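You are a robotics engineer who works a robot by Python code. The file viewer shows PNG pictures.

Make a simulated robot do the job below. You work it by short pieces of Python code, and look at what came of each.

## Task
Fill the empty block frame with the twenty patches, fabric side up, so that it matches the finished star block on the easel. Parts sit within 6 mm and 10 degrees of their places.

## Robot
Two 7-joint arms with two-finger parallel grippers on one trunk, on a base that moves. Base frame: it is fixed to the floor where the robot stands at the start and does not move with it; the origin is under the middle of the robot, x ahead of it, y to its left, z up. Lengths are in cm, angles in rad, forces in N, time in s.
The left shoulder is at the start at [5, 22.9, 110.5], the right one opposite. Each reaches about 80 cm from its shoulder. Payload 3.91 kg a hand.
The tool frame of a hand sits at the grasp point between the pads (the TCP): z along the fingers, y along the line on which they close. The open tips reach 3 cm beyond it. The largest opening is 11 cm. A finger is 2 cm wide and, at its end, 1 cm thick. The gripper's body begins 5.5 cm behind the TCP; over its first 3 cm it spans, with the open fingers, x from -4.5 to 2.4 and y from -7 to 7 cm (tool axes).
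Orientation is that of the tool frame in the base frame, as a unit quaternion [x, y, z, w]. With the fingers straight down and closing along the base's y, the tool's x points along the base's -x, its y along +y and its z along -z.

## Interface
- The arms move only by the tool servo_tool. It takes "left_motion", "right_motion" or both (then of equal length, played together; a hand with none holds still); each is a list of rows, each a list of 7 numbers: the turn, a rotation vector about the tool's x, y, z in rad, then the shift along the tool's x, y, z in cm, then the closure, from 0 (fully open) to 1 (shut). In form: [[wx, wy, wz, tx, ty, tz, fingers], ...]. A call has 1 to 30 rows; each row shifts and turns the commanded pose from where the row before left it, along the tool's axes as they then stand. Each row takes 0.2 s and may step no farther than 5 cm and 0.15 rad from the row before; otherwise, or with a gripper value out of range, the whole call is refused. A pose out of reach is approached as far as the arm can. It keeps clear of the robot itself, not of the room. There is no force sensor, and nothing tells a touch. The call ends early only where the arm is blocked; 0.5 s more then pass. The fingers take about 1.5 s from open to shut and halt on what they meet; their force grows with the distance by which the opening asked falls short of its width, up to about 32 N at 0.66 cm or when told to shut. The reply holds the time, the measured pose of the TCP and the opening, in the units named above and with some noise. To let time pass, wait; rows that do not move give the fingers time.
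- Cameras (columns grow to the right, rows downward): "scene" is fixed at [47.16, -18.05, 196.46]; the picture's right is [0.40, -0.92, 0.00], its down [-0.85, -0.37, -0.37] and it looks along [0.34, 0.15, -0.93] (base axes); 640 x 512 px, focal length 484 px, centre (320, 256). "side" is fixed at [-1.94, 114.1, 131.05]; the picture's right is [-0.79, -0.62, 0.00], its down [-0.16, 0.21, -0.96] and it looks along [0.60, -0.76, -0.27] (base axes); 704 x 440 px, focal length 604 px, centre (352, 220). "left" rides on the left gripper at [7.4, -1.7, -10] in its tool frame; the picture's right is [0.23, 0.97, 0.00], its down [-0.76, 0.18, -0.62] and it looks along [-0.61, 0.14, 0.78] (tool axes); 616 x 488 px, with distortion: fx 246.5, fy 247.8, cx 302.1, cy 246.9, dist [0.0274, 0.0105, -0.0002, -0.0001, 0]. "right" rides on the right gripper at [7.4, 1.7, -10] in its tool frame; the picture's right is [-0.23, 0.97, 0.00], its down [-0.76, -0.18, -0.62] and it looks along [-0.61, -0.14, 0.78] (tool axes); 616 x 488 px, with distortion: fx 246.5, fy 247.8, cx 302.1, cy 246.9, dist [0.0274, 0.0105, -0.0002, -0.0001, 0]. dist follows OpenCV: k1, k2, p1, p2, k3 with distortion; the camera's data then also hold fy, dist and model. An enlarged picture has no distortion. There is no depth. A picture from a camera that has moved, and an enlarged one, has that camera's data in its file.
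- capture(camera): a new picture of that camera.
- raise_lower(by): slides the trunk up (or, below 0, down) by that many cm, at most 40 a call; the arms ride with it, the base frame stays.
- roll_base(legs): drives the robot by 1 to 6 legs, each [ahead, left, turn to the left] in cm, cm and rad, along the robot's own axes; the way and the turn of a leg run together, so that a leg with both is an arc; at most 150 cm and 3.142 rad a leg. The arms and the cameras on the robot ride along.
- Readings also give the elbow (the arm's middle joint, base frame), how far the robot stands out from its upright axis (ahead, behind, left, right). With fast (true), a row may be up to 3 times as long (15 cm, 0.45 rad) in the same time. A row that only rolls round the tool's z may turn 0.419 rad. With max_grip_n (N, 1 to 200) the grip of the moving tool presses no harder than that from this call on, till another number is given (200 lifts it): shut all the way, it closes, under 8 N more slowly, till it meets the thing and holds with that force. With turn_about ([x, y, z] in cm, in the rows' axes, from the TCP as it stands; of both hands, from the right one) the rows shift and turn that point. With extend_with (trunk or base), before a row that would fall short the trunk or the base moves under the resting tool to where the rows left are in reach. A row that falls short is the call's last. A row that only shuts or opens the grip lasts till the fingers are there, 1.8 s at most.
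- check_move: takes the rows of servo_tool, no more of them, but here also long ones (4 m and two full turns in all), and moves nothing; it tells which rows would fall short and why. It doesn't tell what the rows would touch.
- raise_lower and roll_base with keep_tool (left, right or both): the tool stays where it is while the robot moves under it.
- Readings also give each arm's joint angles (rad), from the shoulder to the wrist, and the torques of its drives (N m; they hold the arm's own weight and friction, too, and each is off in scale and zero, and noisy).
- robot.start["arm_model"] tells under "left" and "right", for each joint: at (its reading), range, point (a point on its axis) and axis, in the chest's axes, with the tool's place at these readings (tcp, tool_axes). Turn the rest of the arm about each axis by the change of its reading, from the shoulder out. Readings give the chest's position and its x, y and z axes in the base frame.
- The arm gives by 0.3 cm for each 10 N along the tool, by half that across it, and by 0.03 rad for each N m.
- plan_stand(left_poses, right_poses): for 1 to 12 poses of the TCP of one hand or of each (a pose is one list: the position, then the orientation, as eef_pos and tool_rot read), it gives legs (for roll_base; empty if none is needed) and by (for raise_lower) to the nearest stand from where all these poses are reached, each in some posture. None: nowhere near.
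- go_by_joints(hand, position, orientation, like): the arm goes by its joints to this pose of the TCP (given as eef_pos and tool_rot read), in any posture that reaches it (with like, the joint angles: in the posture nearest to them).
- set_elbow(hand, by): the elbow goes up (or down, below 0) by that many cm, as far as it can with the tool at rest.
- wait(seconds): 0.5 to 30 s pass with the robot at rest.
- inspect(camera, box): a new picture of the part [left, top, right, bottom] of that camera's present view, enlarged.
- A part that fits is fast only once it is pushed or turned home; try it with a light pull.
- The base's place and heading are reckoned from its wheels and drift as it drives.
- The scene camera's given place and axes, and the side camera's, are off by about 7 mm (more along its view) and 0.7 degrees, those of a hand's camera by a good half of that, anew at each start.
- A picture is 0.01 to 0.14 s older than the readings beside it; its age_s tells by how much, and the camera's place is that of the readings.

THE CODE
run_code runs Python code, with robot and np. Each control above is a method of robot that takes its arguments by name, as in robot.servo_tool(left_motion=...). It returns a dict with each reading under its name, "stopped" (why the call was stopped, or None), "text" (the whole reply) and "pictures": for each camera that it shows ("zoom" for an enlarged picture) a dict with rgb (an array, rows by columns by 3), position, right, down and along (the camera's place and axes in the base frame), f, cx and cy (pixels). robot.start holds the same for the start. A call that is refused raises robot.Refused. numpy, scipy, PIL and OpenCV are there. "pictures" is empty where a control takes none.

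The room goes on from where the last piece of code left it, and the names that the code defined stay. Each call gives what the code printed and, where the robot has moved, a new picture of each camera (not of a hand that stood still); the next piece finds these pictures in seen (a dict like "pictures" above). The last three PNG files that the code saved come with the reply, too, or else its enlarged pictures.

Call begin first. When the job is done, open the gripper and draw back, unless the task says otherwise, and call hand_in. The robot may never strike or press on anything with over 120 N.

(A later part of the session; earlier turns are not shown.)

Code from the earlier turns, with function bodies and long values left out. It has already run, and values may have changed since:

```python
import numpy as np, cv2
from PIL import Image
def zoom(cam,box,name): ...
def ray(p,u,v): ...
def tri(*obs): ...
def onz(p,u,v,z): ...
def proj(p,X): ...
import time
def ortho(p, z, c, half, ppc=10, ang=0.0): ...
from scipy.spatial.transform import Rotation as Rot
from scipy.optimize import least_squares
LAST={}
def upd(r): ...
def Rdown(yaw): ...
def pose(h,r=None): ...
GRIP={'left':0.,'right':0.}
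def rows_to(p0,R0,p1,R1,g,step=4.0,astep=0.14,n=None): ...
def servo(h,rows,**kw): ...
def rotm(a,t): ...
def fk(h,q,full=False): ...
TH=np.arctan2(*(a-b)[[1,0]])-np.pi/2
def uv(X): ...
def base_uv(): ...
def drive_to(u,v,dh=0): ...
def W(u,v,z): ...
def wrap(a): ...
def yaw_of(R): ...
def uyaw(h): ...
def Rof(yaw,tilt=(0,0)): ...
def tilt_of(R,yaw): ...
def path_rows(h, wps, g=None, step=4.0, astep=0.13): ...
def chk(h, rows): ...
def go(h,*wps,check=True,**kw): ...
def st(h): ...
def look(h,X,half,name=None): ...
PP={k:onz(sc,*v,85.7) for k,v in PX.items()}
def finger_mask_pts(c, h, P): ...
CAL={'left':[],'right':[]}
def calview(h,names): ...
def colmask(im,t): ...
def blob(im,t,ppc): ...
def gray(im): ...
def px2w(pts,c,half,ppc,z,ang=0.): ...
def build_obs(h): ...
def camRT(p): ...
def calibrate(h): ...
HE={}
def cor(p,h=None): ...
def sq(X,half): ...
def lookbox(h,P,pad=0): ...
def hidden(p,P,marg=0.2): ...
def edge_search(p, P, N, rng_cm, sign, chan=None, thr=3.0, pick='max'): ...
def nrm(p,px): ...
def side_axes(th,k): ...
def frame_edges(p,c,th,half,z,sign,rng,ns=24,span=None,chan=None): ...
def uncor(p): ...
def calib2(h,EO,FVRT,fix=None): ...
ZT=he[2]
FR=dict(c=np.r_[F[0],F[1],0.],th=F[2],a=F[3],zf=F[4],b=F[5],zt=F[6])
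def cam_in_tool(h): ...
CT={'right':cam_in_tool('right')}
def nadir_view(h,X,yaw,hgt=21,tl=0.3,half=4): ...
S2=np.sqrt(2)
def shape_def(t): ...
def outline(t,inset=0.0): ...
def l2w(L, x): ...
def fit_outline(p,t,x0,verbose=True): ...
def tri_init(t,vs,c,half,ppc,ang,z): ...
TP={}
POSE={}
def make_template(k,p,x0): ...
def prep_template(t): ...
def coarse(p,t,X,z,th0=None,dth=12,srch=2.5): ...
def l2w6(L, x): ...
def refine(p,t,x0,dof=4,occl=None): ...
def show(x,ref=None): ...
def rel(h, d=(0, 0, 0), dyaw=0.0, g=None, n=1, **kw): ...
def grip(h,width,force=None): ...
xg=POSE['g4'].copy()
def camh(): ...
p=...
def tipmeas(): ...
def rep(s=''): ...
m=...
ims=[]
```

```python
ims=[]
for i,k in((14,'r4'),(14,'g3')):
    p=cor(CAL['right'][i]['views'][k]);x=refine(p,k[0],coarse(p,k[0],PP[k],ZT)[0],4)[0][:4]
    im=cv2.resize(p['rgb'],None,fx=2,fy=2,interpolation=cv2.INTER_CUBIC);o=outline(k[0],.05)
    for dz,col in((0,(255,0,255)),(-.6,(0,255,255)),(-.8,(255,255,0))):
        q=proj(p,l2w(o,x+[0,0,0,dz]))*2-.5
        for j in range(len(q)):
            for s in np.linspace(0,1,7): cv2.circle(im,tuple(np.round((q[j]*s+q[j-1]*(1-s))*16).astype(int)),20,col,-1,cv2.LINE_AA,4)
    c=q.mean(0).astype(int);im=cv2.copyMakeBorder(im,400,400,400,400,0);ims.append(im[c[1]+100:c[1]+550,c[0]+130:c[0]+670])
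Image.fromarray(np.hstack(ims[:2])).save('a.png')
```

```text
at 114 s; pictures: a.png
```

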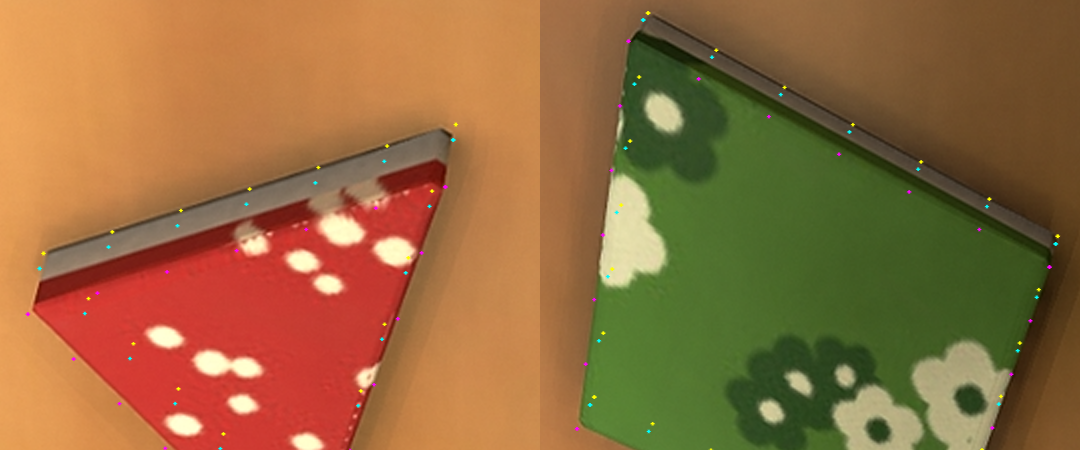

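```python
def nominal_mount(samples):
    ts=[];Rs=[]
    for c,(p,R) in samples:
        Rc,tc=camRT(c);ts.append(R.T@(tc-p));Rs.append(R.T@Rc)
    print(np.mean(ts,0),np.std(ts,0));return Rot.from_matrix(np.array(Rs)).mean().as_matrix(),np.mean(ts,0)
Rm,tm=nominal_mount([(c['cam'],c['pose']) for c in CAL['right']])
MNT={'right':(Rm@HE['right'][0],tm+Rm@HE['right'][1])};print(MNT)
MNT['right'][1][2]=-10.05;CT['right']=MNT['right'][1]
def tool_from_cam(p):
    Rc,tc=camRT(p);Rm,tm=MNT[p['hand']];R=Rc@Rm.T;return tc-R@tm,R
def cam_pred(h):
    c=dict(robot.start['pictures'][h]);t,R=pose(h);Rm,tm=MNT[h];c['position']=t+R@tm;c['right'],c['down'],c['along']=(R@Rm).T;return c
def lookbox(h,P,pad=0):
    c=cam_pred(h);P=P[((P-c['position'])@c['along'])>2]
    px=proj(c,P);lo=np.clip(px.min(0)-pad,0,[606,478]);hi=np.clip(px.max(0)+pad,lo+10,[616,488])
    p=robot.inspect(camera=h,box=[int(lo[0]),int(lo[1]),int(hi[0]),int(hi[1])])['pictures']['zoom'];p['hand']=h
    p=cor(p);p['tool']=tool_from_cam(p);p['open']=LAST[h+'_opening'];return p
def meas(h,t,xg,dof=4,dth=3,srch=0.6,pad=0.6):
    p=lookbox(h,l2w(outline(t,-pad),xg))
    x0,s=coarse(p,t,xg,xg[3],None if dth is None else xg[2],dth or 0,srch)
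    x,q,fr,_=refine(p,t,x0,dof)
    if q<0.9: print('LOW MATCH',t,q,s,fr)
    return p,x,q
def in_tool(p,x):
    # patch pose in tool axes: origin, x-axis, y-axis
    t,R=p['tool'];P=l2w6(np.array([[0,0],[1,0],[0,1.]]),x);Q=(P-t)@R;return Q[0],Q[1]-Q[0],Q[2]-Q[0]
def from_tool(it,t,R):
    o=t+R@it[0];a=R@it[1];b=R@it[2];return np.array([o[0],o[1],np.arctan2(a[1]-b[0],a[0]+b[1]),o[2],a[2],b[2]])
def gcenter(t):
    if t=='g': return np.zeros(2),4.9
    r=shape_def(t)[0]-.05;return np.array([(r*S2-.03-r)/2,0]),r*S2-.03+r
def level(h,p,yaw_t,d=(0,0,0),n=1):
    # move by d (base axes) and turn to the level orientation with base yaw yaw_t, judged from the picture's tool pose
    t,R=p['tool'];rows=rows_to(t,R,t+np.array(d),Rdown(yaw_t),GRIP[h],n=n);r=servo(h,rows)
    if r.get('bad'): raise RuntimeError('move fell short')
def pick(h,k,yaw,depth=0.35,force=6,lift=1.2,xg=None,gx=0.):
    t=k[0];gc,wd=gcenter(t);x=POSE[k] if xg is None else xg
    G=l2w(gc,x)[0]
    GRIP[h]=1-(wd+1.8)/11
    go(h,(np.r_[pose(h)[0][:2],max(pose(h)[0][2],94)],None),(G+[0,0,9],yaw))
    p,x,q=meas(h,t,x,4,8,1.5,1.5)
    rel_ang=np.round(wrap(TH+yaw-x[2])/(np.pi/2))*np.pi/2
    for hgt in (1.2,0.2,-depth):
        G=l2w(gc,x)[0];tp,R=p['tool'];tgt=G+[0,0,3+hgt]+R[:,0]*gx;d=tgt-tp
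        level(h,p,x[2]+rel_ang,d,n=max(2,int(np.ceil(np.linalg.norm(d)/1.5))))
        p,x,q=meas(h,t,x);o,a,b=in_tool(p,x);g=o+gc[0]*a
        if q<0.9: raise RuntimeError('lost')
    print('before grip: centre in tool',g[:2],'depth %.3f'%(3-g[2]),'q %.3f'%q)
    if abs(3-g[2]-depth)>0.07:
        rel(h,(0,0,0.3));rel(h,(0,0,-0.3+(3-g[2]-depth)));p,x,q=meas(h,t,x);o,a,b=in_tool(p,x);g=o+gc[0]*a
        print('again: centre in tool',g[:2],'depth %.3f'%(3-g[2]))
    POSE[k]=x[:4].copy()
    op=grip(h,0,force)
    rel(h,(0,0,lift),n=2)
    x[3]+=lift;p,x,q=meas(h,t,x,6,4,0.8);it=in_tool(p,x);g=it[0]+gc[0]*it[1]
    print('held: open',op,LAST[h+'_opening'],'centre',g[:2],'depth %.3f'%(3-g[2]),'yaw in hand %.2f'%np.degrees(np.arctan2(it[1][1],it[1][0])),'slopes',np.degrees([it[1][2],it[2][2]]),'q %.3f'%q)
    HELD[h]=dict(k=k,it=it);return p
HELD={}
rel('right',(0,0,4),n=2)
p=pick('right','g4',np.radians(-240.2))
Image.fromarray(p['rgb']).save('a.png')
```

```text
[ 7.394  1.694 -9.914] [0.096 0.089 0.094]
{'right': (array([[-0.223, -0.761, -0.61 ],
       [ 0.975, -0.177, -0.135],
       [-0.005, -0.625,  0.781]]), array([ 7.239,  2.   , -9.99 ]))}
before grip: centre in tool [0.005 0.094] depth 0.473 q 0.983
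again: centre in tool [0.006 0.07 ] depth 0.350
held: open 4.87 4.87 centre [-0.031 -0.023] depth 0.304 yaw in hand 89.89 slopes [0.128 0.419] q 0.981
at 125 s; pictures: scene, right, side, a.png
```

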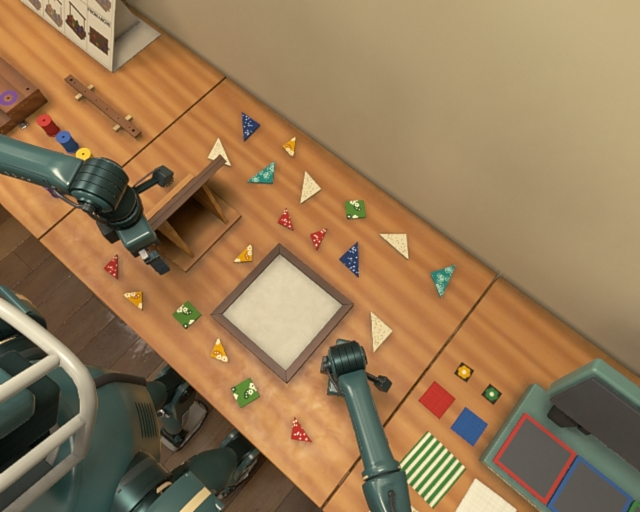

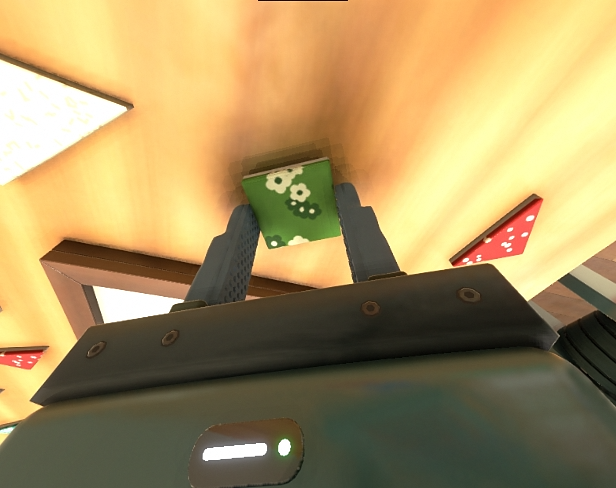

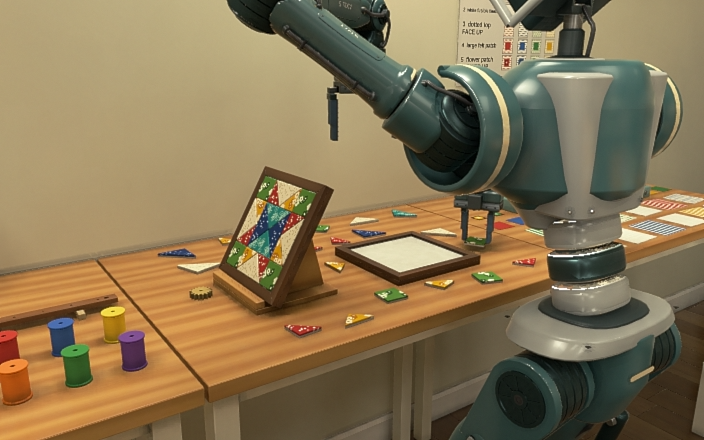

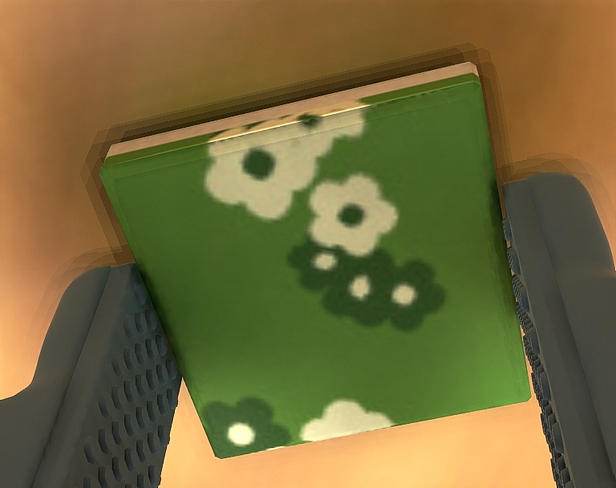

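```python
rL=5*(S2-1);rS=rL/S2
SLOT={}
def rot2(v,a): c,s=np.cos(a),np.sin(a);return np.array([c*v[0]-s*v[1],s*v[0]+c*v[1]])
for i,n in enumerate('NWSE'):
    a=i*np.pi/2
    SLOT['c'+n]=np.r_[rot2([10-rL,0],a),wrap(np.pi+a)]
    SLOT[('t' if n in 'NS' else 'b')+n]=np.r_[rot2([5-rL,0],a),wrap(np.pi+a)]
    SLOT['r'+n]=np.r_[rot2([5+rS,5-rS],a),wrap(np.radians(135)+a)]
    SLOT['y'+n]=np.r_[rot2([5+rS,-5+rS],a),wrap(np.radians(-135)+a)]
for n,(a,b) in dict(NW=(1,1),NE=(1,-1),SW=(-1,1),SE=(-1,-1)).items(): SLOT['g'+n]=np.array([7.5*a,7.5*b,0.])
PLACED={}   # slot -> (x,y,theta) in frame coordinates
FX=np.r_[FR['c'][:2],FR['th'],FR['zt'],0,0]   # frame pose: rim top plane
FG=dict(a=FR['a'],b=FR['b'],dfl=FR['zf']-FR['zt'],dp=0.05)
def f2w(L,F,dz=0.): 
    P=l2w6(np.atleast_2d(L),F);P[:,2]+=dz;return P
def slot2w(s,F):
    o=f2w(s[:2],F,FG['dp'])[0];sl=rot2(F[4:6],-s[2]);return np.array([o[0],o[1],F[2]+s[2],o[2],sl[0],sl[1]])
def w2slot(x,F):
    L=rot2(x[:2]-F[:2],-F[2]);return np.array([L[0],L[1],wrap(x[2]-F[2]),x[3]-f2w(L,F)[0,2]])
def inside(t,x,P,marg=0.):
    d=P[:,:2]-x[:2];r,an=shape_def(t);return np.all([d[:,0]*np.cos(k+x[2])+d[:,1]*np.sin(k+x[2])<r+marg for k in an],axis=0)
def occl_by(p,items,marg=.1):
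    o=p['position']
    def f(P):
        m=np.zeros(len(P),bool)
        for t,x in items:
            for dz in(0,-.4,-.8):
                z=x[3]+dz;s=(z-o[2])/(P[:,2]-o[2]);m|=(s<1.003)&inside(t,x,o+(P-o)*s[:,None],marg)
        return m
    return f
def plane_hit(o,D,F,dz):
    g=rot2(F[4:6],F[2]);n=np.array([-g[0],-g[1],1]);s=(n@(np.array([F[0],F[1],F[3]+dz])-o))/(D@n)
    Q=o+D*s[:,None];d=Q[:,:2]-F[:2];c,sn=np.cos(F[2]),np.sin(F[2]);return np.c_[d[:,0]*c+d[:,1]*sn,-d[:,0]*sn+d[:,1]*c]
def rays(p,px): return np.c_[nrm(p,px),np.ones(len(px))]@camRT(p)[0].T
def edge_obs(views,F,held,rng):
    out=[]
    for p in views:
        oc=occl_by(p,held+[(k[0],slot2w(s,F)) for k,s in PLACED.items()],0.35);oh=occl_by(p,held,0.3)
        for ty,(half,dz,sign) in enumerate(((FG['a'],FG['dfl'],-1),(FG['b'],0,1))):
            for k in range(4):
                nl=rot2([1,0],k*np.pi/2);tl=rot2([0,1],k*np.pi/2);n=np.r_[rot2(nl,F[2]),0]
                if (p['position']-np.r_[F[:2],0])@n>half-0.7: continue
                P=f2w(nl*half+np.linspace(-1,1,60)[:,None]*tl*(half-.5),F,dz)
                ok=~(hidden(p,P+n*rng)|hidden(p,P-n*rng)|(oc if ty==0 else oh)(P)|(oc if ty==0 else oh)(P-n*rng))
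                if ok.sum()<3: continue
                px,o=edge_search(p,P[ok],np.tile(n,(ok.sum(),1)),rng,sign,thr=2.)
                out+=[(ty,k,*d) for d in rays(p,px[o])]
    return np.array(out).reshape(-1,5)
def fit_frame(views,F0,held=[],pts=None,rngs=(0.4,0.12),zs=0.1,verbose=False):
    F=F0.copy();F[4:]=0;o=views[0]['position'];Fp=F.copy()
    for rng in rngs:
        E=edge_obs(views,F,held,rng);ty=E[:,0].astype(int);an=E[:,1]*np.pi/2;D=E[:,2:]
        def res(y):
            r=np.zeros(len(E))
            for t_,(half,dz) in enumerate(((FG['a'],FG['dfl']),(FG['b'],0))):
                m=ty==t_
                if m.any(): L=plane_hit(o,D[m],y,dz);r[m]=L[:,0]*np.cos(an[m])+L[:,1]*np.sin(an[m])-half
            rr=[r/0.03]
            if pts is not None and len(pts): rr.append(((plane_hit(o,pts[:,:3],y,FG['dp'])-pts[:,3:])/0.01).ravel())
            rr.append((y-Fp)/[.3,.3,.01,zs,.0012,.0012]);return np.concatenate(rr)
        s=least_squares(res,F,loss='cauchy',f_scale=1.0 if rng<.2 else 3,x_scale=[.01,.01,.001,.01,.001,.001]);F=s.x
    sd=np.sqrt(np.diag(np.linalg.inv(s.jac.T@s.jac)))
    if verbose:
        print('frame',show(F),'sd',sd[[0,1,3]],' '.join('%s%s:%d(%.3f)'%('fo'[a],'NWSE'[b],m.sum(),np.median(s.fun[:len(E)][m])*.03) for a in(0,1) for b in range(4) for m in[(ty==a)&(E[:,1]==b)] if m.any()),'' if pts is None or not len(pts) else 'pts %d rms %.3f'%(len(pts),0.01*np.sqrt(np.mean(s.fun[len(E):-6]**2))))
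    return F,sd
def frame_views(h,F):
    return [lookbox(h,f2w(np.array([[a*12.5,b*12.5],[-a*.5,b*12.5],[a*12.5,-b*.5],[-a*.5,-b*.5]]),F)) for a in(1,-1) for b in(1,-1)]
def held_now(h,dof=6):
    t=HELD[h]['k'][0];xg=from_tool(HELD[h]['it'],*pose(h));p=lookbox(h,l2w(outline(t,-.5),xg))
    xg=from_tool(HELD[h]['it'],*p['tool']);x,q,fr,_=refine(p,t,xg,dof)
    if q<0.95:
        x,q,fr,_=refine(p,t,coarse(p,t,xg,xg[3],xg[2],4,.8)[0],dof)
        if q<0.9: raise RuntimeError('held patch not matched %.2f'%q)
    HELD[h]['it']=in_tool(p,x);return p,x,q
def hover(h,s,yaw_hint,hgt):
    it=HELD[h]['it'];xt=slot2w(s,FX);x=from_tool(it,np.zeros(3),Rdown(0))
    yaw=yaw_hint+wrap(xt[2]-x[2]-TH-yaw_hint);R=Rof(yaw)
    tgt=np.array([xt[0],xt[1],FX[3]+3+hgt]);tgt[:2]-=(R@it[0])[:2]
    p0=pose(h)[0];zc=max(p0[2],FX[3]+3+4)
    go(h,(np.r_[p0[:2],zc],None),(np.r_[tgt[:2],zc],yaw),step=3,astep=.12)
    p0=pose(h)[0];rel(h,tgt-p0,n=3)
hover('right',SLOT['gNE'],-1.57,1.5)
p,x,q=held_now('right');print(show(x),q,HELD['right']['it'])
vs=frame_views('right',FX)
F,sd=fit_frame(vs,FX,[('g',x)],verbose=True);print(show(FX));print(w2slot(x,F))
def tile(ims,nc):
    ims=list(ims)+[np.zeros_like(ims[0])]*(-len(ims)%nc);return np.vstack([np.hstack(ims[i:i+nc]) for i in range(0,len(ims),nc)])
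def save(im,n='a'): Image.fromarray(im).save(n+'.png')
save(cv2.resize(tile([v['rgb'] for v in vs],2),None,fx=.75,fy=.75,interpolation=cv2.INTER_AREA))
```

```text
[u 74.279 v 13.534 th 0.09 z 87.972 sl -0.3 0.2] 0.9811841836814393 (array([-0.015, -0.015,  2.679]), array([0.003, 1.   , 0.007]), array([ 1.   , -0.003, -0.002]))
frame [u 66.736 v 21.068 th 0.09 z 86.252 sl -0.1 -0.1] sd [0.007 0.017 0.013] fS:50(-0.004) fE:81(0.000) oN:37(-0.002) oS:32(0.006) oE:64(0.000) 
[u 66.714 v 21.127 th 0.10 z 86.249]
[ 7.531 -7.546 -0.     1.721]
at 131 s; pictures: scene, right, side, a.png
```

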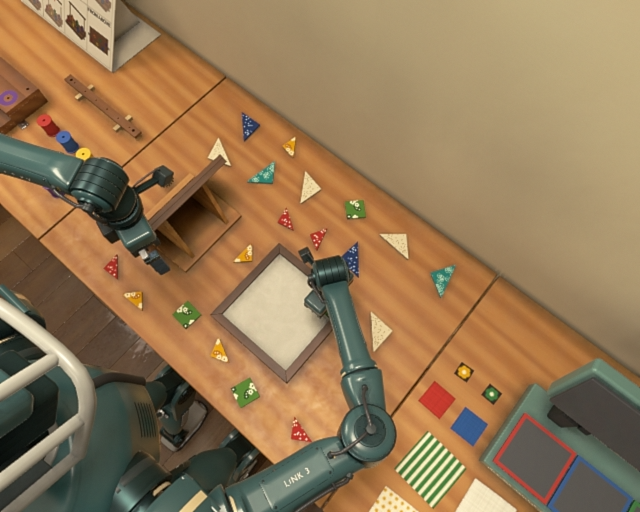

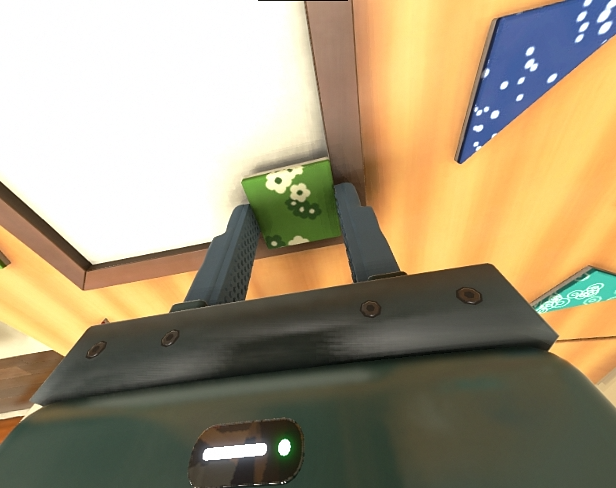

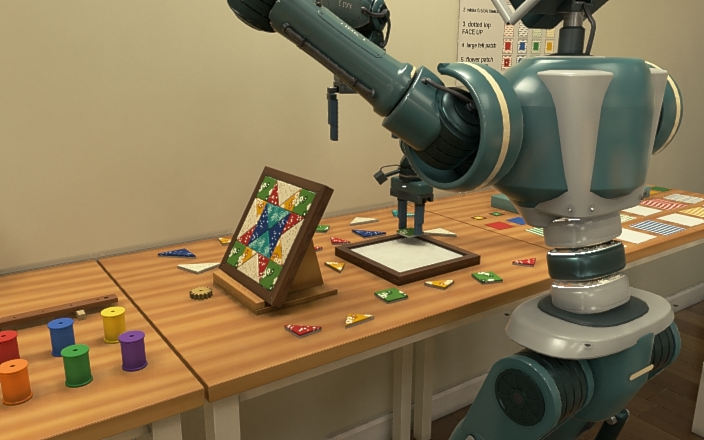

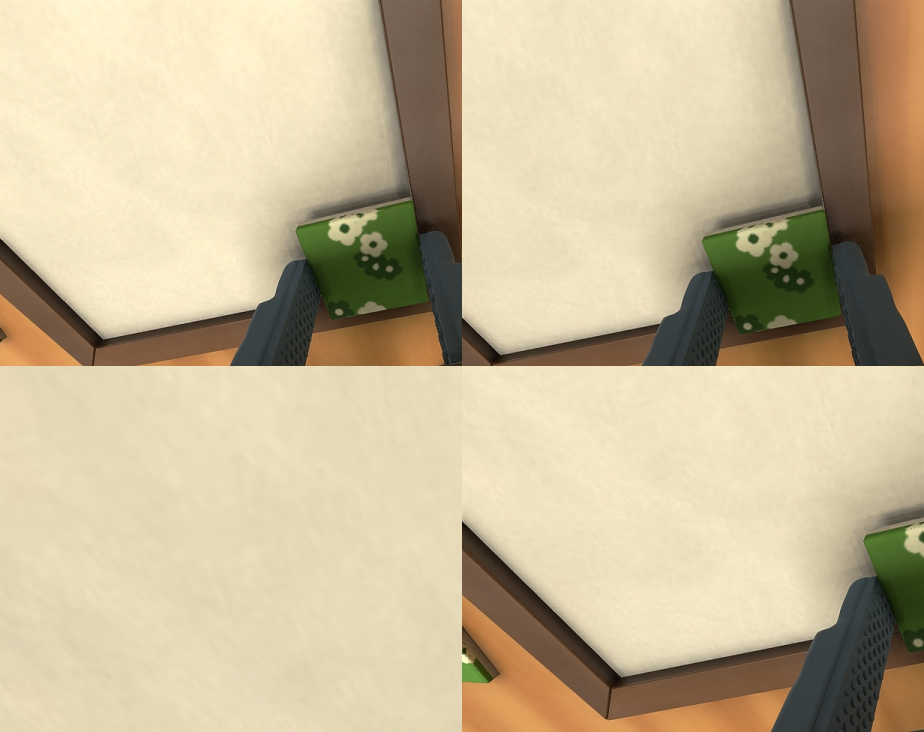

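```python
def frame_views(h,F):
    c=cam_pred(h);c['tool']=pose(h);c['open']=LAST[h+'_opening']
    s=np.linspace(-1,1,40)[:,None];P=np.vstack([f2w(rot2([1,0],k*np.pi/2)*hf+s*rot2([0,1],k*np.pi/2)*hf,F) for k in range(4) for hf in(10,12)])
    P=P[((P-c['position'])@c['along'])>3];P=P[~hidden(c,P)];px=proj(c,P);out=[]
    for m in (px[:,0]<300,px[:,0]>=300):
        if m.sum()>3: out.append(lookbox(h,P[m],14))
    return out
def patch_pts(p,t,x,info,s):
    L,w=info;c=(L*w[:,None]).sum(0)/w.sum();C=((L-c).T*w)@(L-c)/w.sum();ev,evec=np.linalg.eigh(C)
    Ls=np.array([c+sg*np.sqrt(ev[i])*evec[:,i] for i in(0,1) for sg in(-1,1)])
    D=l2w6(Ls,x)-p['position'];return np.c_[D,l2w(Ls,np.r_[s[:3],0])[:,:2]]
def see_placed(h,F,held,names=None,dof=4,minfrac=0.45,search=True):
    c=cam_pred(h);c['tool']=pose(h);c['open']=LAST[h+'_opening'];out={}
    for k in (PLACED if names is None else names):
        t=k[0];xg=slot2w(PLACED[k],F);T=TP[t];m=T['dist'][::12,::12]>.2;P=l2w(np.c_[T['A'][::12,::12][m],T['B'][::12,::12][m]],xg)
        if (((P-c['position'])@c['along'])<3).any(): continue
        vis=~(hidden(c,P,.3)|occl_by(c,held,.2)(P))
        if vis.mean()<minfrac: continue
        p=lookbox(h,P[vis],10);oc=occl_by(p,held,.2)
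        x,q,fr,info=refine(p,t,xg[:4],dof,oc)
        if q<0.95 and search and fr>0.8:
            x,q,fr,info=refine(p,t,coarse(p,t,xg,xg[3],xg[2],4,.8)[0],dof,oc)
        out[k]=(p,x,q,fr,info)
    return out
def near_slots(s,n=3):
    return sorted(PLACED,key=lambda k:np.linalg.norm(PLACED[k][:2]-s[:2]))[:n]
def measure_place(h,s,verbose=False,nn=0):
    global FX
    p,x,q=held_now(h);t=HELD[h]['k'][0];vs=frame_views(h,FX)
    F,sd=fit_frame(vs,FX,[(t,x)],verbose=verbose)
    if nn and PLACED:
        sp=see_placed(h,F,[(t,x)],near_slots(s,nn),search=False);pts=[patch_pts(v[0],k[0],v[1],v[4],PLACED[k]) for k,v in sp.items() if v[2]>0.95]
        if verbose: print('   nb',{k:((w2slot(v[1],F)-np.r_[PLACED[k][:3],FG['dp']]).round(3).tolist(),round(v[2],2)) for k,v in sp.items()})
        if pts: F,sd=fit_frame(vs,F,[(t,x)],np.vstack(pts),rngs=(.12,),verbose=verbose)
    tp,R=p['tool'];w=LAST[h+'_opening']/2+.5
    tips=np.array([tp+R@np.array([a,b,3.]) for a in(-1,1) for b in(-w,w)]);L=np.array([rot2(v[:2]-F[:2],-F[2]) for v in tips])
    tiph=(tips[:,2]-f2w(L,F)[:,2]);cur=w2slot(x,F)
    return dict(p=p,x=x,F=F,cur=cur,tip=tiph.mean(),tipmin=tiph.min(),e=np.r_[s[:2]-cur[:2],wrap(s[2]-cur[2])],depth=cur[3]-tiph.mean(),sl=np.degrees(x[4:6]),vs=vs,sd=sd)
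def pm(m,s=''): print(s,'err mm %.2f %.2f deg %.2f | top %.3f tip %.3f (min %.3f) depth %.3f slopes %.1f %.1f'%(m['e'][0]*10,m['e'][1]*10,np.degrees(m['e'][2]),m['cur'][3],m['tip'],m['tipmin'],m['depth'],*m['sl']))
def correct(h,m,top,via=0.0,gain=1.0,lev=True):
    # bring the held patch's origin to the slot, its top to 'top' above the rim; optionally by way of a point 'via' higher
    t,R=m['p']['tool'];dxy=rot2(m['e'][:2],m['F'][2])*gain;o=np.array([m['x'][0],m['x'][1],m['x'][3]])
    dy=m['e'][2]*gain if abs(m['e'][2])>0.002 else 0.
    R1=Rdown(yaw_of(R)+dy) if lev else Rot.from_euler('z',dy).as_matrix()@R
    o1=o+np.r_[dxy,top-m['cur'][3]];t1=o1-R1@(R.T@(o-t));g=GRIP[h]
    if via:
        tu=t+np.array([0,0,max(t1[2]-t[2],0)+via]);tv=np.r_[t1[:2],tu[2]]
        rows=rows_to(t,R,tu,R,g,n=1)+rows_to(tu,R,tv,R1,g,n=1)+[[0,0,0,0,0,0,g]]+rows_to(tv,R1,t1,R1,g,n=2)
    else: rows=rows_to(t,R,t1,R1,g,n=2)
    r=servo(h,rows)
    if r.get('bad'): raise RuntimeError('move fell short')
h='right';s=SLOT['gNE']+[.02,-.02,0]
t0=time.time()
m=measure_place(h,s,True);pm(m);print(time.time()-t0)
for i in range(6):
    correct(h,m,1.0,via=0.3 if i else 0);m=measure_place(h,s);pm(m)
save(m['p']['rgb'])
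```

```text
frame [u 66.731 v 21.072 th 0.10 z 86.251 sl -0.1 -0.0] sd [0.009 0.019 0.018] fS:21(-0.004) fE:33(-0.002) oN:22(-0.001) oS:16(0.006) oE:46(0.001) 
 err mm -0.13 0.36 deg 0.00 | top 1.716 tip 1.403 (min 1.395) depth 0.313 slopes -0.3 0.1
15.16040587425232
 err mm -0.41 -0.74 deg -0.01 | top 1.132 tip 0.816 (min 0.805) depth 0.316 slopes -0.2 0.2
 err mm -0.32 -0.28 deg 0.04 | top 1.014 tip 0.694 (min 0.684) depth 0.320 slopes -0.2 0.1
 err mm 0.07 0.30 deg 0.01 | top 1.018 tip 0.703 (min 0.688) depth 0.315 slopes -0.5 -0.3
 err mm -0.34 0.22 deg 0.01 | top 0.893 tip 0.580 (min 0.571) depth 0.314 slopes -0.3 -0.0
 err mm -0.20 -0.08 deg -0.03 | top 1.039 tip 0.724 (min 0.716) depth 0.315 slopes -0.4 0.2
 err mm 1.01 0.22 deg -0.08 | top 0.936 tip 0.633 (min 0.623) depth 0.303 slopes -0.3 0.0
at 138 s; pictures: scene, right, side, a.png
```

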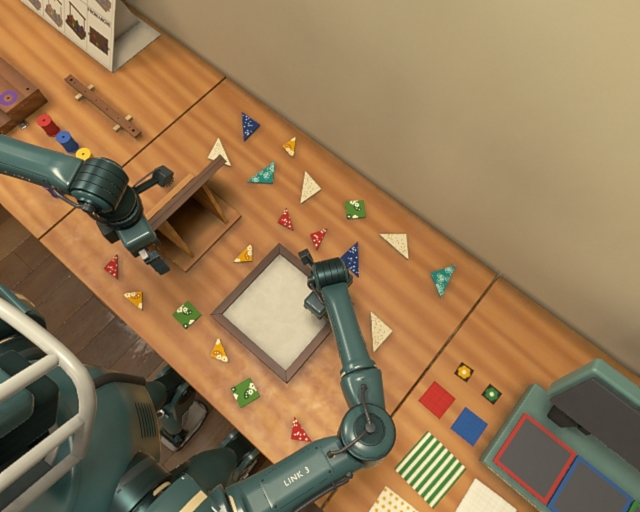

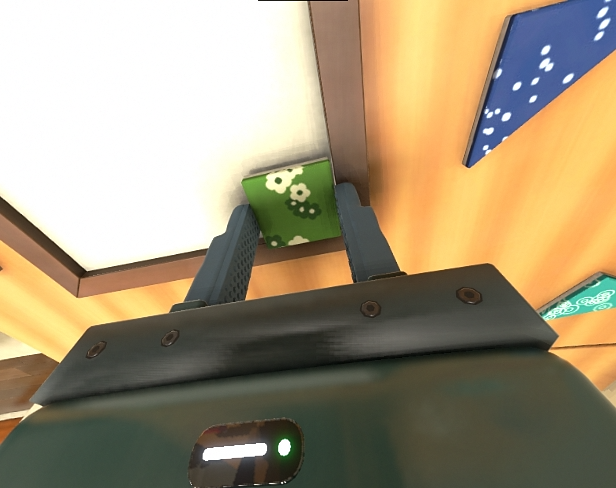

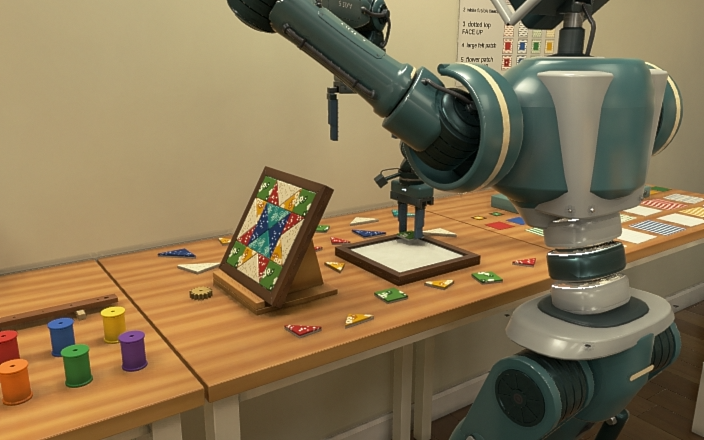

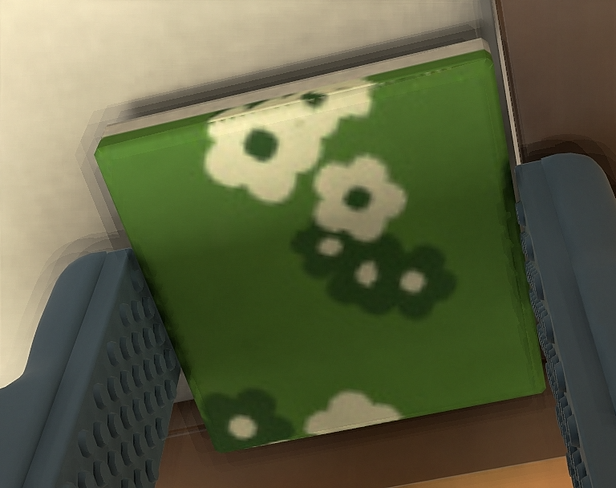

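```python
def insert(h,s,tol=0.035,tol2=0.045,tipz=0.13,nn=0,m=None,maxit=8):
    global FX
    if m is None: m=measure_place(h,s,True,nn);pm(m,'start')
    FX=np.r_[m['F'][:4],0,0];good=False
    for i in range(maxit):
        e=np.abs(m['e'][:2]).max();ea=abs(np.degrees(m['e'][2]));low=m['cur'][3]<0.85
        if low and e<tol2 and ea<0.45 and m['tip']<tipz+0.1: good=True;break
        if low:
            if e<tol2 and ea<0.45 and m['tip']<.4: correct(h,dict(m,e=m['e']*0),tipz+m['depth'],lev=False)
            else: correct(h,m,tipz+m['depth'],via=0.6,gain=0.7 if e<.1 else 0.9)
        elif e<0.08 and ea<0.5 and m['cur'][3]<1.3:
            correct(h,m,tipz+m['depth'],via=0.15,gain=0.6)
        else: correct(h,m,1.08,via=0.25 if m['cur'][3]<1.25 else 0,gain=0.9)
        d0=m['depth'];m=measure_place(h,s,False,nn);pm(m,str(i))
        if abs(m['depth']-d0)>0.05 or np.abs(m['sl']).max()>3: print('patch moved in the grip');break
    else:
        good=m['cur'][3]<0.85 and np.abs(m['e'][:2]).max()<tol2 and m['tip']<tipz+0.1
    return m,good
def release(h,name,m):
    PLACED[name]=m['cur'][:3].copy();k=HELD[h]['k']
    grip(h,LAST[h+'_opening']+0.7);HELD.pop(h);POSE.pop(k,None);PP.pop(k,None)
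    rel(h,(0,0,1.0),n=2);GRIP[h]=0.;rel(h,(0,0,3),n=2);grip(h,11)
def resurvey(h,names=None,dof=4,verbose=True,pic=True):
    global FX
    vs=frame_views(h,FX);F,sd=fit_frame(vs,FX,[],verbose=verbose);FX=np.r_[F[:4],0,0]
    sp=see_placed(h,F,[],names,dof)
    for k,(p,x,q,fr,info) in sp.items():
        c=w2slot(x,F);d=c[:3]-SLOT[k];mv=c[:3]-PLACED[k]
        print('%-4s off mm %5.2f %5.2f deg %5.2f | top %.3f | moved %5.2f %5.2f %5.2f | q %.3f vis %.2f'%(k,d[0]*10,d[1]*10,np.degrees(wrap(d[2])),c[3],mv[0]*10,mv[1]*10,np.degrees(wrap(mv[2])),q,fr),'slopes %s'%np.degrees(x[4:6]).round(1) if dof==6 else '')
        if q>0.93: PLACED[k]=c[:3]
    return sp,F,vs
m,good=insert(h,s,m=m);print(good)
if good:
    a=m['p']['rgb'];release(h,'gNE',m);sp,F,vs=resurvey(h,dof=6);save(np.hstack([a,sp['gNE'][0]['rgb']]))
else: save(m['p']['rgb'])
```

```text
0 err mm -0.91 -0.15 deg -0.01 | top 1.184 tip 0.864 (min 0.856) depth 0.320 slopes -0.3 0.2
1 err mm 0.20 0.52 deg 0.02 | top 0.918 tip 0.601 (min 0.597) depth 0.316 slopes -0.3 0.1
2 err mm 1.21 -0.42 deg -0.03 | top 0.487 tip 0.183 (min 0.175) depth 0.305 slopes -0.2 -0.1
3 err mm -0.11 -0.83 deg -0.10 | top 0.467 tip 0.141 (min 0.123) depth 0.326 slopes -0.7 -0.2
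4 err mm -0.27 0.84 deg -0.08 | top 0.585 tip 0.269 (min 0.260) depth 0.317 slopes -0.2 0.1
5 err mm -1.05 -0.54 deg -0.08 | top 0.731 tip 0.369 (min 0.343) depth 0.362 slopes 1.2 -0.3
6 err mm 0.64 0.12 deg 0.01 | top 0.361 tip -0.023 (min -0.042) depth 0.384 slopes 1.5 0.4
7 err mm 1.00 0.51 deg -0.04 | top 0.451 tip 0.066 (min 0.048) depth 0.385 slopes 0.9 -0.1
False
at 149 s; pictures: scene, right, side, a.png
```

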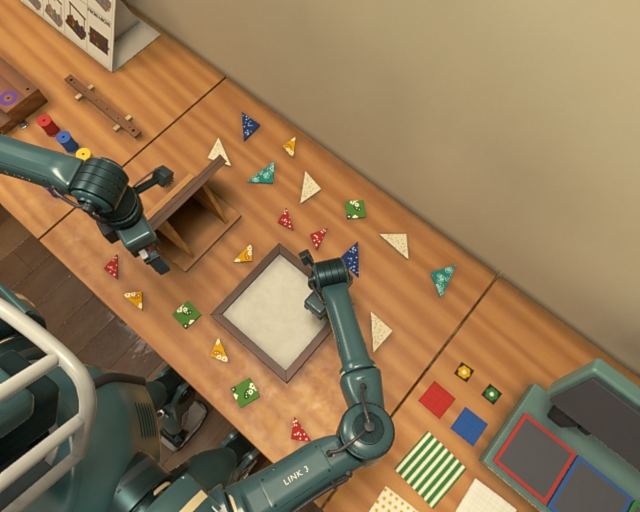

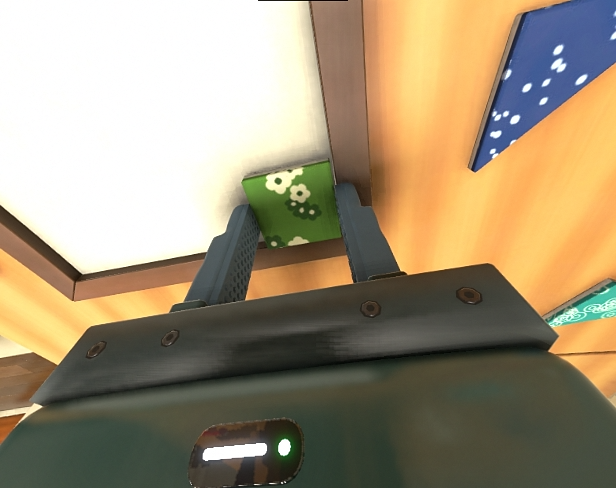

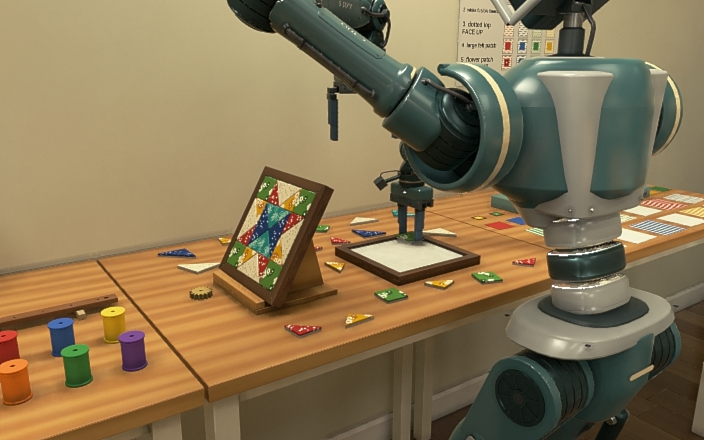

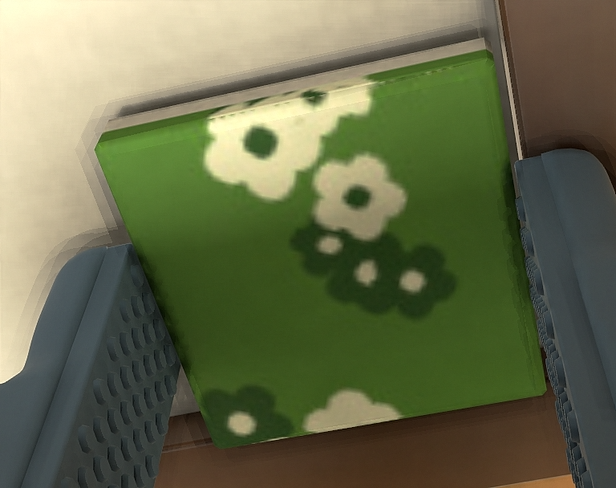

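```python
print(show(m['F']));st(h)
for i in range(3):
    e=m['e']
    if np.abs(e[:2]).max()<0.055: break
    rel(h,np.r_[rot2([e[0],0],m['F'][2]),0.0]);m=measure_place(h,s);pm(m,'nudge');print(show(m['F']))
a=m['p']['rgb'];release(h,'gNE',m);sp,F,vs=resurvey(h,dof=6);save(np.hstack([a,sp['gNE'][0]['rgb']]))
```

```text
[u 66.666 v 21.040 th 0.05 z 86.175 sl -0.1 -0.0]
right uvz [74.238 13.515 89.38 ] yaw -1.5695 tilt mrad [-0.835  5.595] open 4.86 q [ 1.393  0.435 -1.676  1.347 -1.686  1.365 -0.628] elb [ 55.697  -8.938 114.6  ] chest z 120.31
nudge err mm -0.22 0.50 deg -0.09 | top 0.401 tip 0.014 (min -0.002) depth 0.387 slopes 0.9 -0.2
[u 66.724 v 21.113 th -0.02 z 86.036 sl -0.1 -0.1]
frame [u 66.764 v 21.075 th 0.11 z 86.232 sl -0.1 -0.0] sd [0.008 0.013 0.014] fS:29(-0.003) fE:41(-0.000) oN:31(-0.001) oS:23(0.003) oE:53(-0.001) 
gNE  off mm  0.31 -0.80 deg -0.01 | top -0.035 | moved -0.11 -0.10 -0.09 | q 0.995 vis 1.00 slopes [-0.  -0.1]
at 152 s; pictures: scene, right, side, a.png
```

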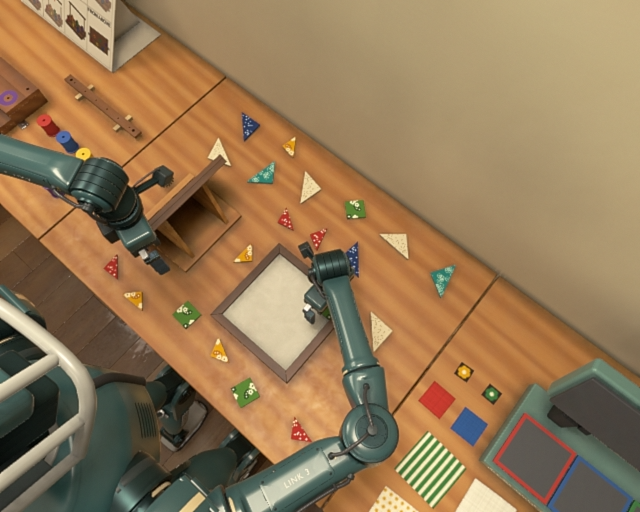

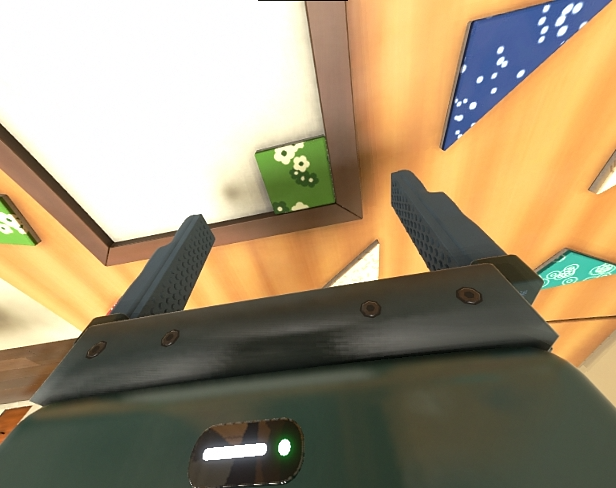

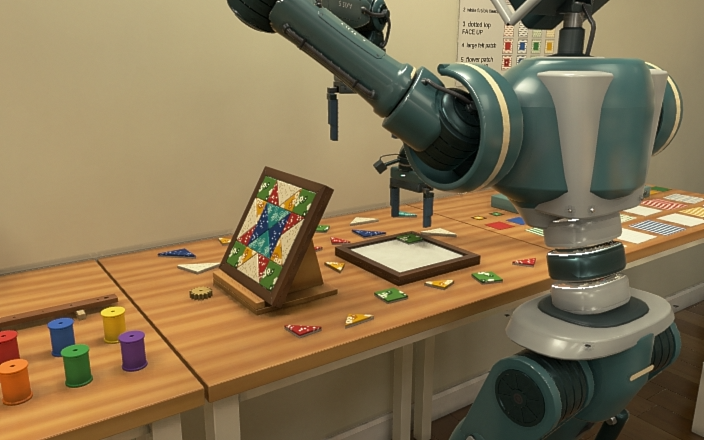

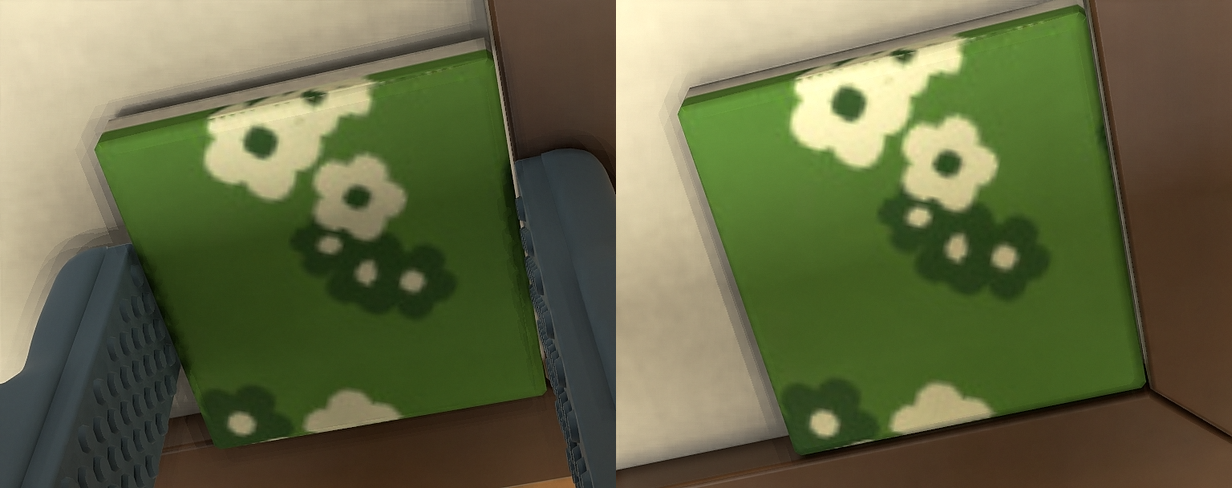

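```python
FG['dp']=-0.035
def tipm():
    xg=slot2w(PLACED['gNE'],FX)[:4];p=lookbox(h,l2w(outline('g',-.3),xg));x,q,fr,_=refine(p,'g',xg,4)
    t,R=p['tool'];d=t+R[:,2]*3-np.array([x[0],x[1],x[3]]);return np.r_[rot2(d[:2],-x[2]),d[2]]*10
def tz(rows): servo(h,[[0,0,0,x,y,z,GRIP[h]] for x,y,z in rows])
tz([(0,0,1.2),(0,0,1.2)])
def rp(s): print(s,tipm().round(2),LAST['chest position'][2],uv(np.array(LAST['right_elbow'])).round(1))
rp('start')
for i in range(5): tz([(0,0,-.6),(0,0,.3),(0,0,.3)]);rp('A')
for i in range(5): tz([(0,0,-.6),(0,0,0),(0,0,0)]+[(0,0,.12)]*5);rp('B')
for d in [(.12,0),(.12,0),(-.12,0),(-.12,0),(0,.12),(0,.12),(0,-.12),(0,-.12)]: tz([(*d,0)]);rp('L'+str(d))
for i in range(3): tz([(0,0,0)]);rp('zero')
save(np.zeros((8,8,3),np.uint8),'n')
```

```text
start [-0.91  0.9  16.45] 120.31 [ 55.5  -9.2 115.6]
A [-0.77  0.85 15.83] 120.31 [ 55.7  -8.8 115.3]
A [-0.13  0.11 14.47] 120.31 [ 55.7  -8.8 115.3]
A [ 0.89  1.05 14.95] 120.31 [ 55.7  -8.8 115.4]
A [ 0.08  0.39 14.41] 120.31 [ 55.5  -9.1 115.4]
A [-0.19  1.22 14.57] 120.31 [ 55.6  -8.8 115.4]
B [-0.09  1.1  15.65] 120.31 [ 55.3  -9.2 115.2]
B [ 0.61  0.29 15.5 ] 120.31 [ 55.7  -9.  115.4]
B [ 0.25 -0.14 15.75] 120.31 [ 55.7  -9.  115.4]
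B [ 0.66  0.64 14.4 ] 120.31 [ 55.9  -8.7 115.3]
B [ 0.19  1.03 15.27] 120.31 [ 55.9  -8.7 115.3]
L(0.12, 0) [ 0.11  1.13 15.32] 120.31 [ 55.9  -8.7 115.3]
L(0.12, 0) [ 0.27  3.6  15.44] 120.31 [ 55.9  -8.7 115.3]
L(-0.12, 0) [ 0.28  2.   15.36] 120.31 [ 55.7  -9.  115. ]
L(-0.12, 0) [ 1.21  0.93 16.47] 120.31 [ 55.7  -9.1 115.4]
L(0, 0.12) [ 1.26  0.73 15.62] 120.31 [ 55.6  -9.2 115.3]
L(0, 0.12) [ 3.51  0.58 16.22] 120.31 [ 55.7  -8.8 115.4]
L(0, -0.12) [ 2.1   0.89 16.44] 120.31 [ 55.9  -8.9 115.4]
L(0, -0.12) [ 0.9   0.34 15.39] 120.31 [ 55.6  -8.9 115.2]
zero [ 0.72  0.7  15.32] 120.31 [ 55.8  -8.8 115.1]
zero [ 0.67  0.78 15.31] 120.31 [ 55.8  -8.8 115.1]
zero [ 0.67  0.83 15.33] 120.31 [ 55.8  -8.8 115.1]
at 172 s; pictures: scene, right, side, n.png
```

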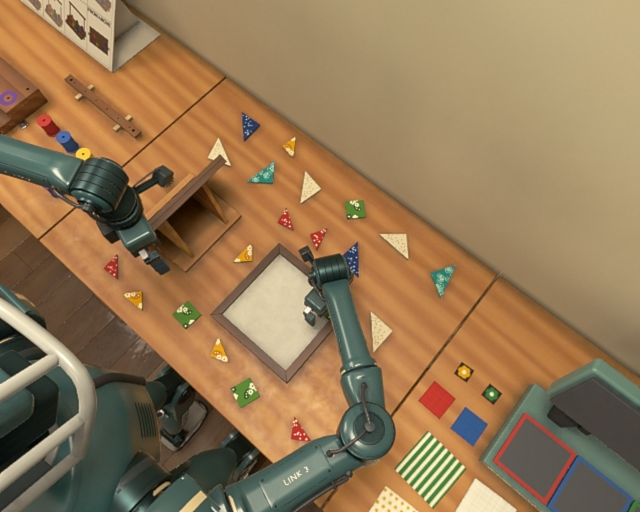

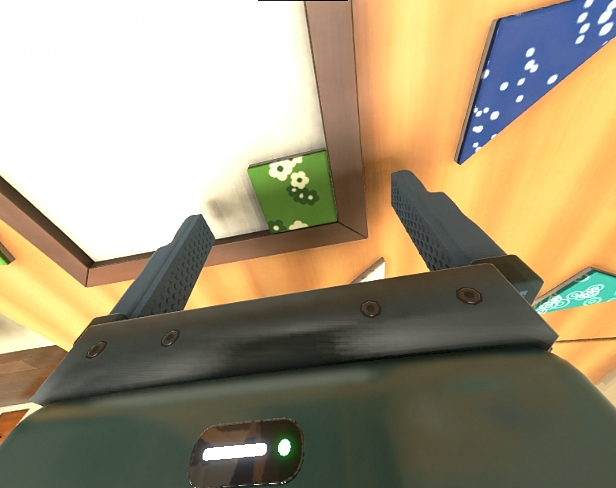

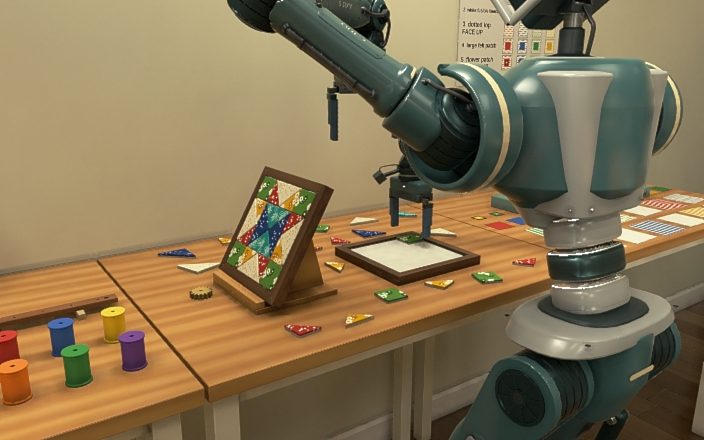

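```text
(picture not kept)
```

```python
TGT={};OPEN={}
for k,s in SLOT.items():
    t=k[0]
    if t=='g': d=np.sign(s[:2])*0.05;o=-np.sign(s[:2])*0.12
    else:
        a='NWSE'.index(k[1])*np.pi/2
        d,o={'c':([.05,0],[-.13,0]),'r':([.08,.03],[-.15,-.06]),'y':([.08,-.03],[-.15,.06]),'t':([.08,0],[-.1,0]),'b':([.08,0],[-.1,0])}[t];d=rot2(d,a);o=rot2(o,a)
    TGT[k]=s+np.r_[d,0];OPEN[k]=np.array(o)
def poly_gaps(name,cur):
    # smallest gaps (cm) from the held patch's outline to the walls and to placed patches
    A=l2w(outline(name[0],.045),np.r_[cur[:3],0])[:,:2]
    def trim(P):
        Q=[]
        for i in range(len(P)):
            for j in(-1,1):
                d=P[(i+j)%len(P)]-P[i];Q.append(P[i]+d/np.linalg.norm(d)*.08)
        return np.array(Q)
    At=trim(A);g={'wall':FG['a']-np.abs(At).max()}
    for k,s in PLACED.items():
        if k==name: continue
        Bt=trim(l2w(outline(k[0],.045),np.r_[s[:3],0])[:,:2])
        ax=[rot2([1,0],a+cur[2]) for a in shape_def(name[0])[1]]+[-rot2([1,0],a+s[2]) for a in shape_def(k[0])[1]]
        d=max((Bt@n).min()-(At@n).max() for n in ax)
        if d<0.45: g[k]=d
    return {k:round(float(v)*10,2) for k,v in g.items() if v<0.45}
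def mv_frame(h,m,d,dth=0.,via=0.,n=2):
    # d: shift in frame axes (x,y,z)
    t,R=m['p']['tool'];g=GRIP[h];o=np.array([m['x'][0],m['x'][1],m['x'][3]])
    R1=Rot.from_euler('z',dth).as_matrix()@R;t1=o+np.r_[rot2(d[:2],m['F'][2]),d[2]]-R1@(R.T@(o-t))
    if via:
        tv=np.r_[t1[:2],max(t[2],t1[2])+via]
        rows=rows_to(t,R,tv,R1,g,n=1)+[[0,0,0,0,0,0,g]]+rows_to(tv,R1,t1,R1,g,n=2)
    else: rows=rows_to(t,R,t1,R1,g,n=n)
    r=servo(h,rows)
    if r.get('bad'): raise RuntimeError('move fell short')
def insert(h,name,s=None,off=None,tol=0.045,tipz=0.12,nn=0,maxit=7):
    global FX
    s=TGT[name] if s is None else s;off=OPEN[name] if off is None else np.array(off)
    m=measure_place(h,s,True,nn);pm(m,'start');FX=np.r_[m['F'][:4],0,0]
    correct(h,dict(m,e=m['e']+np.r_[off,0]),1.15)
    c=np.zeros(4);offs=[];d0=m['depth'];sl0=m['sl']
    def note(tag):
        m=measure_place(h,s,False,nn);offs.append(np.r_[m['cur'][:2],m['tip'],s[2]-m['e'][2]]-c);pm(m,tag);return m
    def aim(m,xy,z,via=0.):
        nonlocal c
        d=np.r_[xy,z,s[2]]-np.mean(offs[-4:],0)-c
        if abs(d[3])<0.002: d[3]=0
        mv_frame(h,m,d[:3],d[3],via);c=c+d
    m=note('hover')
    aim(m,s[:2]+off,m['tip']-m['cur'][3]+1.05,via=.15);m=note('hover')
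    aim(m,s[:2]+off,tipz+.04);m=note('in   ');print('   gaps',poly_gaps(name,m['cur']))
    for i in range(maxit):
        if abs(m['depth']-d0)>0.07 or np.abs(m['sl']-sl0).max()>2.5: print('patch moved in the grip');return m,False
        if np.abs(m['e'][:2]).max()<tol+0.004*i and abs(m['e'][2])<.007 and -0.02<m['tip']<tipz+.13: print('   gaps',poly_gaps(name,m['cur']));return m,True
        aim(m,s[:2],tipz,via=0.13 if i else 0);m=note('home ')
    return m,False
YR={'right':(-4.85,0.3),'left':(-0.3,4.85)}
def options(h,k,name):
    x=POSE[k];t=k[0];xt=slot2w(TGT[name],FX);out=[];lo,hi=YR[h]
    for j in ((0,1,2,3) if t=='g' else (1,3)):
        y0=wrap(x[2]-TH+j*np.pi/2)
        for a in(-2*np.pi,0,2*np.pi):
            for b in(-2*np.pi,0,2*np.pi):
                yp=y0+a;yq=yp+wrap(xt[2]-x[2])+b
                if lo<yp<hi and lo<yq<hi:
                    cam=TGT[name][:2]+rot2([-7.2,2 if h=='right' else -2],yq)
                    out.append((round(yp,3),round(yq,3),round(float(np.abs(cam).max()),1)))
    return out
def survey(h,k,th0=None):
    p,x,q=meas(h,k[0],np.r_[PP[k][:2],0 if th0 is None else th0,ZT],4,None if th0 is None else 10,2.0,3.0)
    print(k,show(x),'q %.3f'%q)
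    if q>0.93: POSE[k]=x[:4].copy();PP[k]=np.r_[x[:2],ZT]
    return p
for i,k in((10,'g3'),(10,'g2'),(4,'y3')):
    p=cor(CAL['right'][i]['views'][k]);x,q,_,_=refine(p,k[0],coarse(p,k[0],PP[k],ZT)[0],4);POSE[k]=np.r_[x[:3],ZT];print(k,show(x),q)
for k in('g3','g2'):
    for n in('gSE','gSW','gNW'): print(k,n,options('right',k,n))
for k,t in(('c4','c'),('r4','r'),('y3','y'),('y2','y')):
    for n in 'NWSE': print(k,t+n,options('right',k,t+n))
```

```text
g3 [u 47.201 v 14.879 th -109.13 z 84.660] 0.998733187639476
Traceback (most recent call last):
  File "code36", line 75, in <module>
    p=cor(CAL['right'][i]['views'][k]);x,q,_,_=refine(p,k[0],coarse(p,k[0],PP[k],ZT)[0],4);POSE[k]=np.r_[x[:3],ZT];print(k,show(x),q)
          ~~~~~~~~~~~~~~~~~~~~~~~~^^^
KeyError: 'g2'
at 172 s; pictures: none, as the robot has not moved
```

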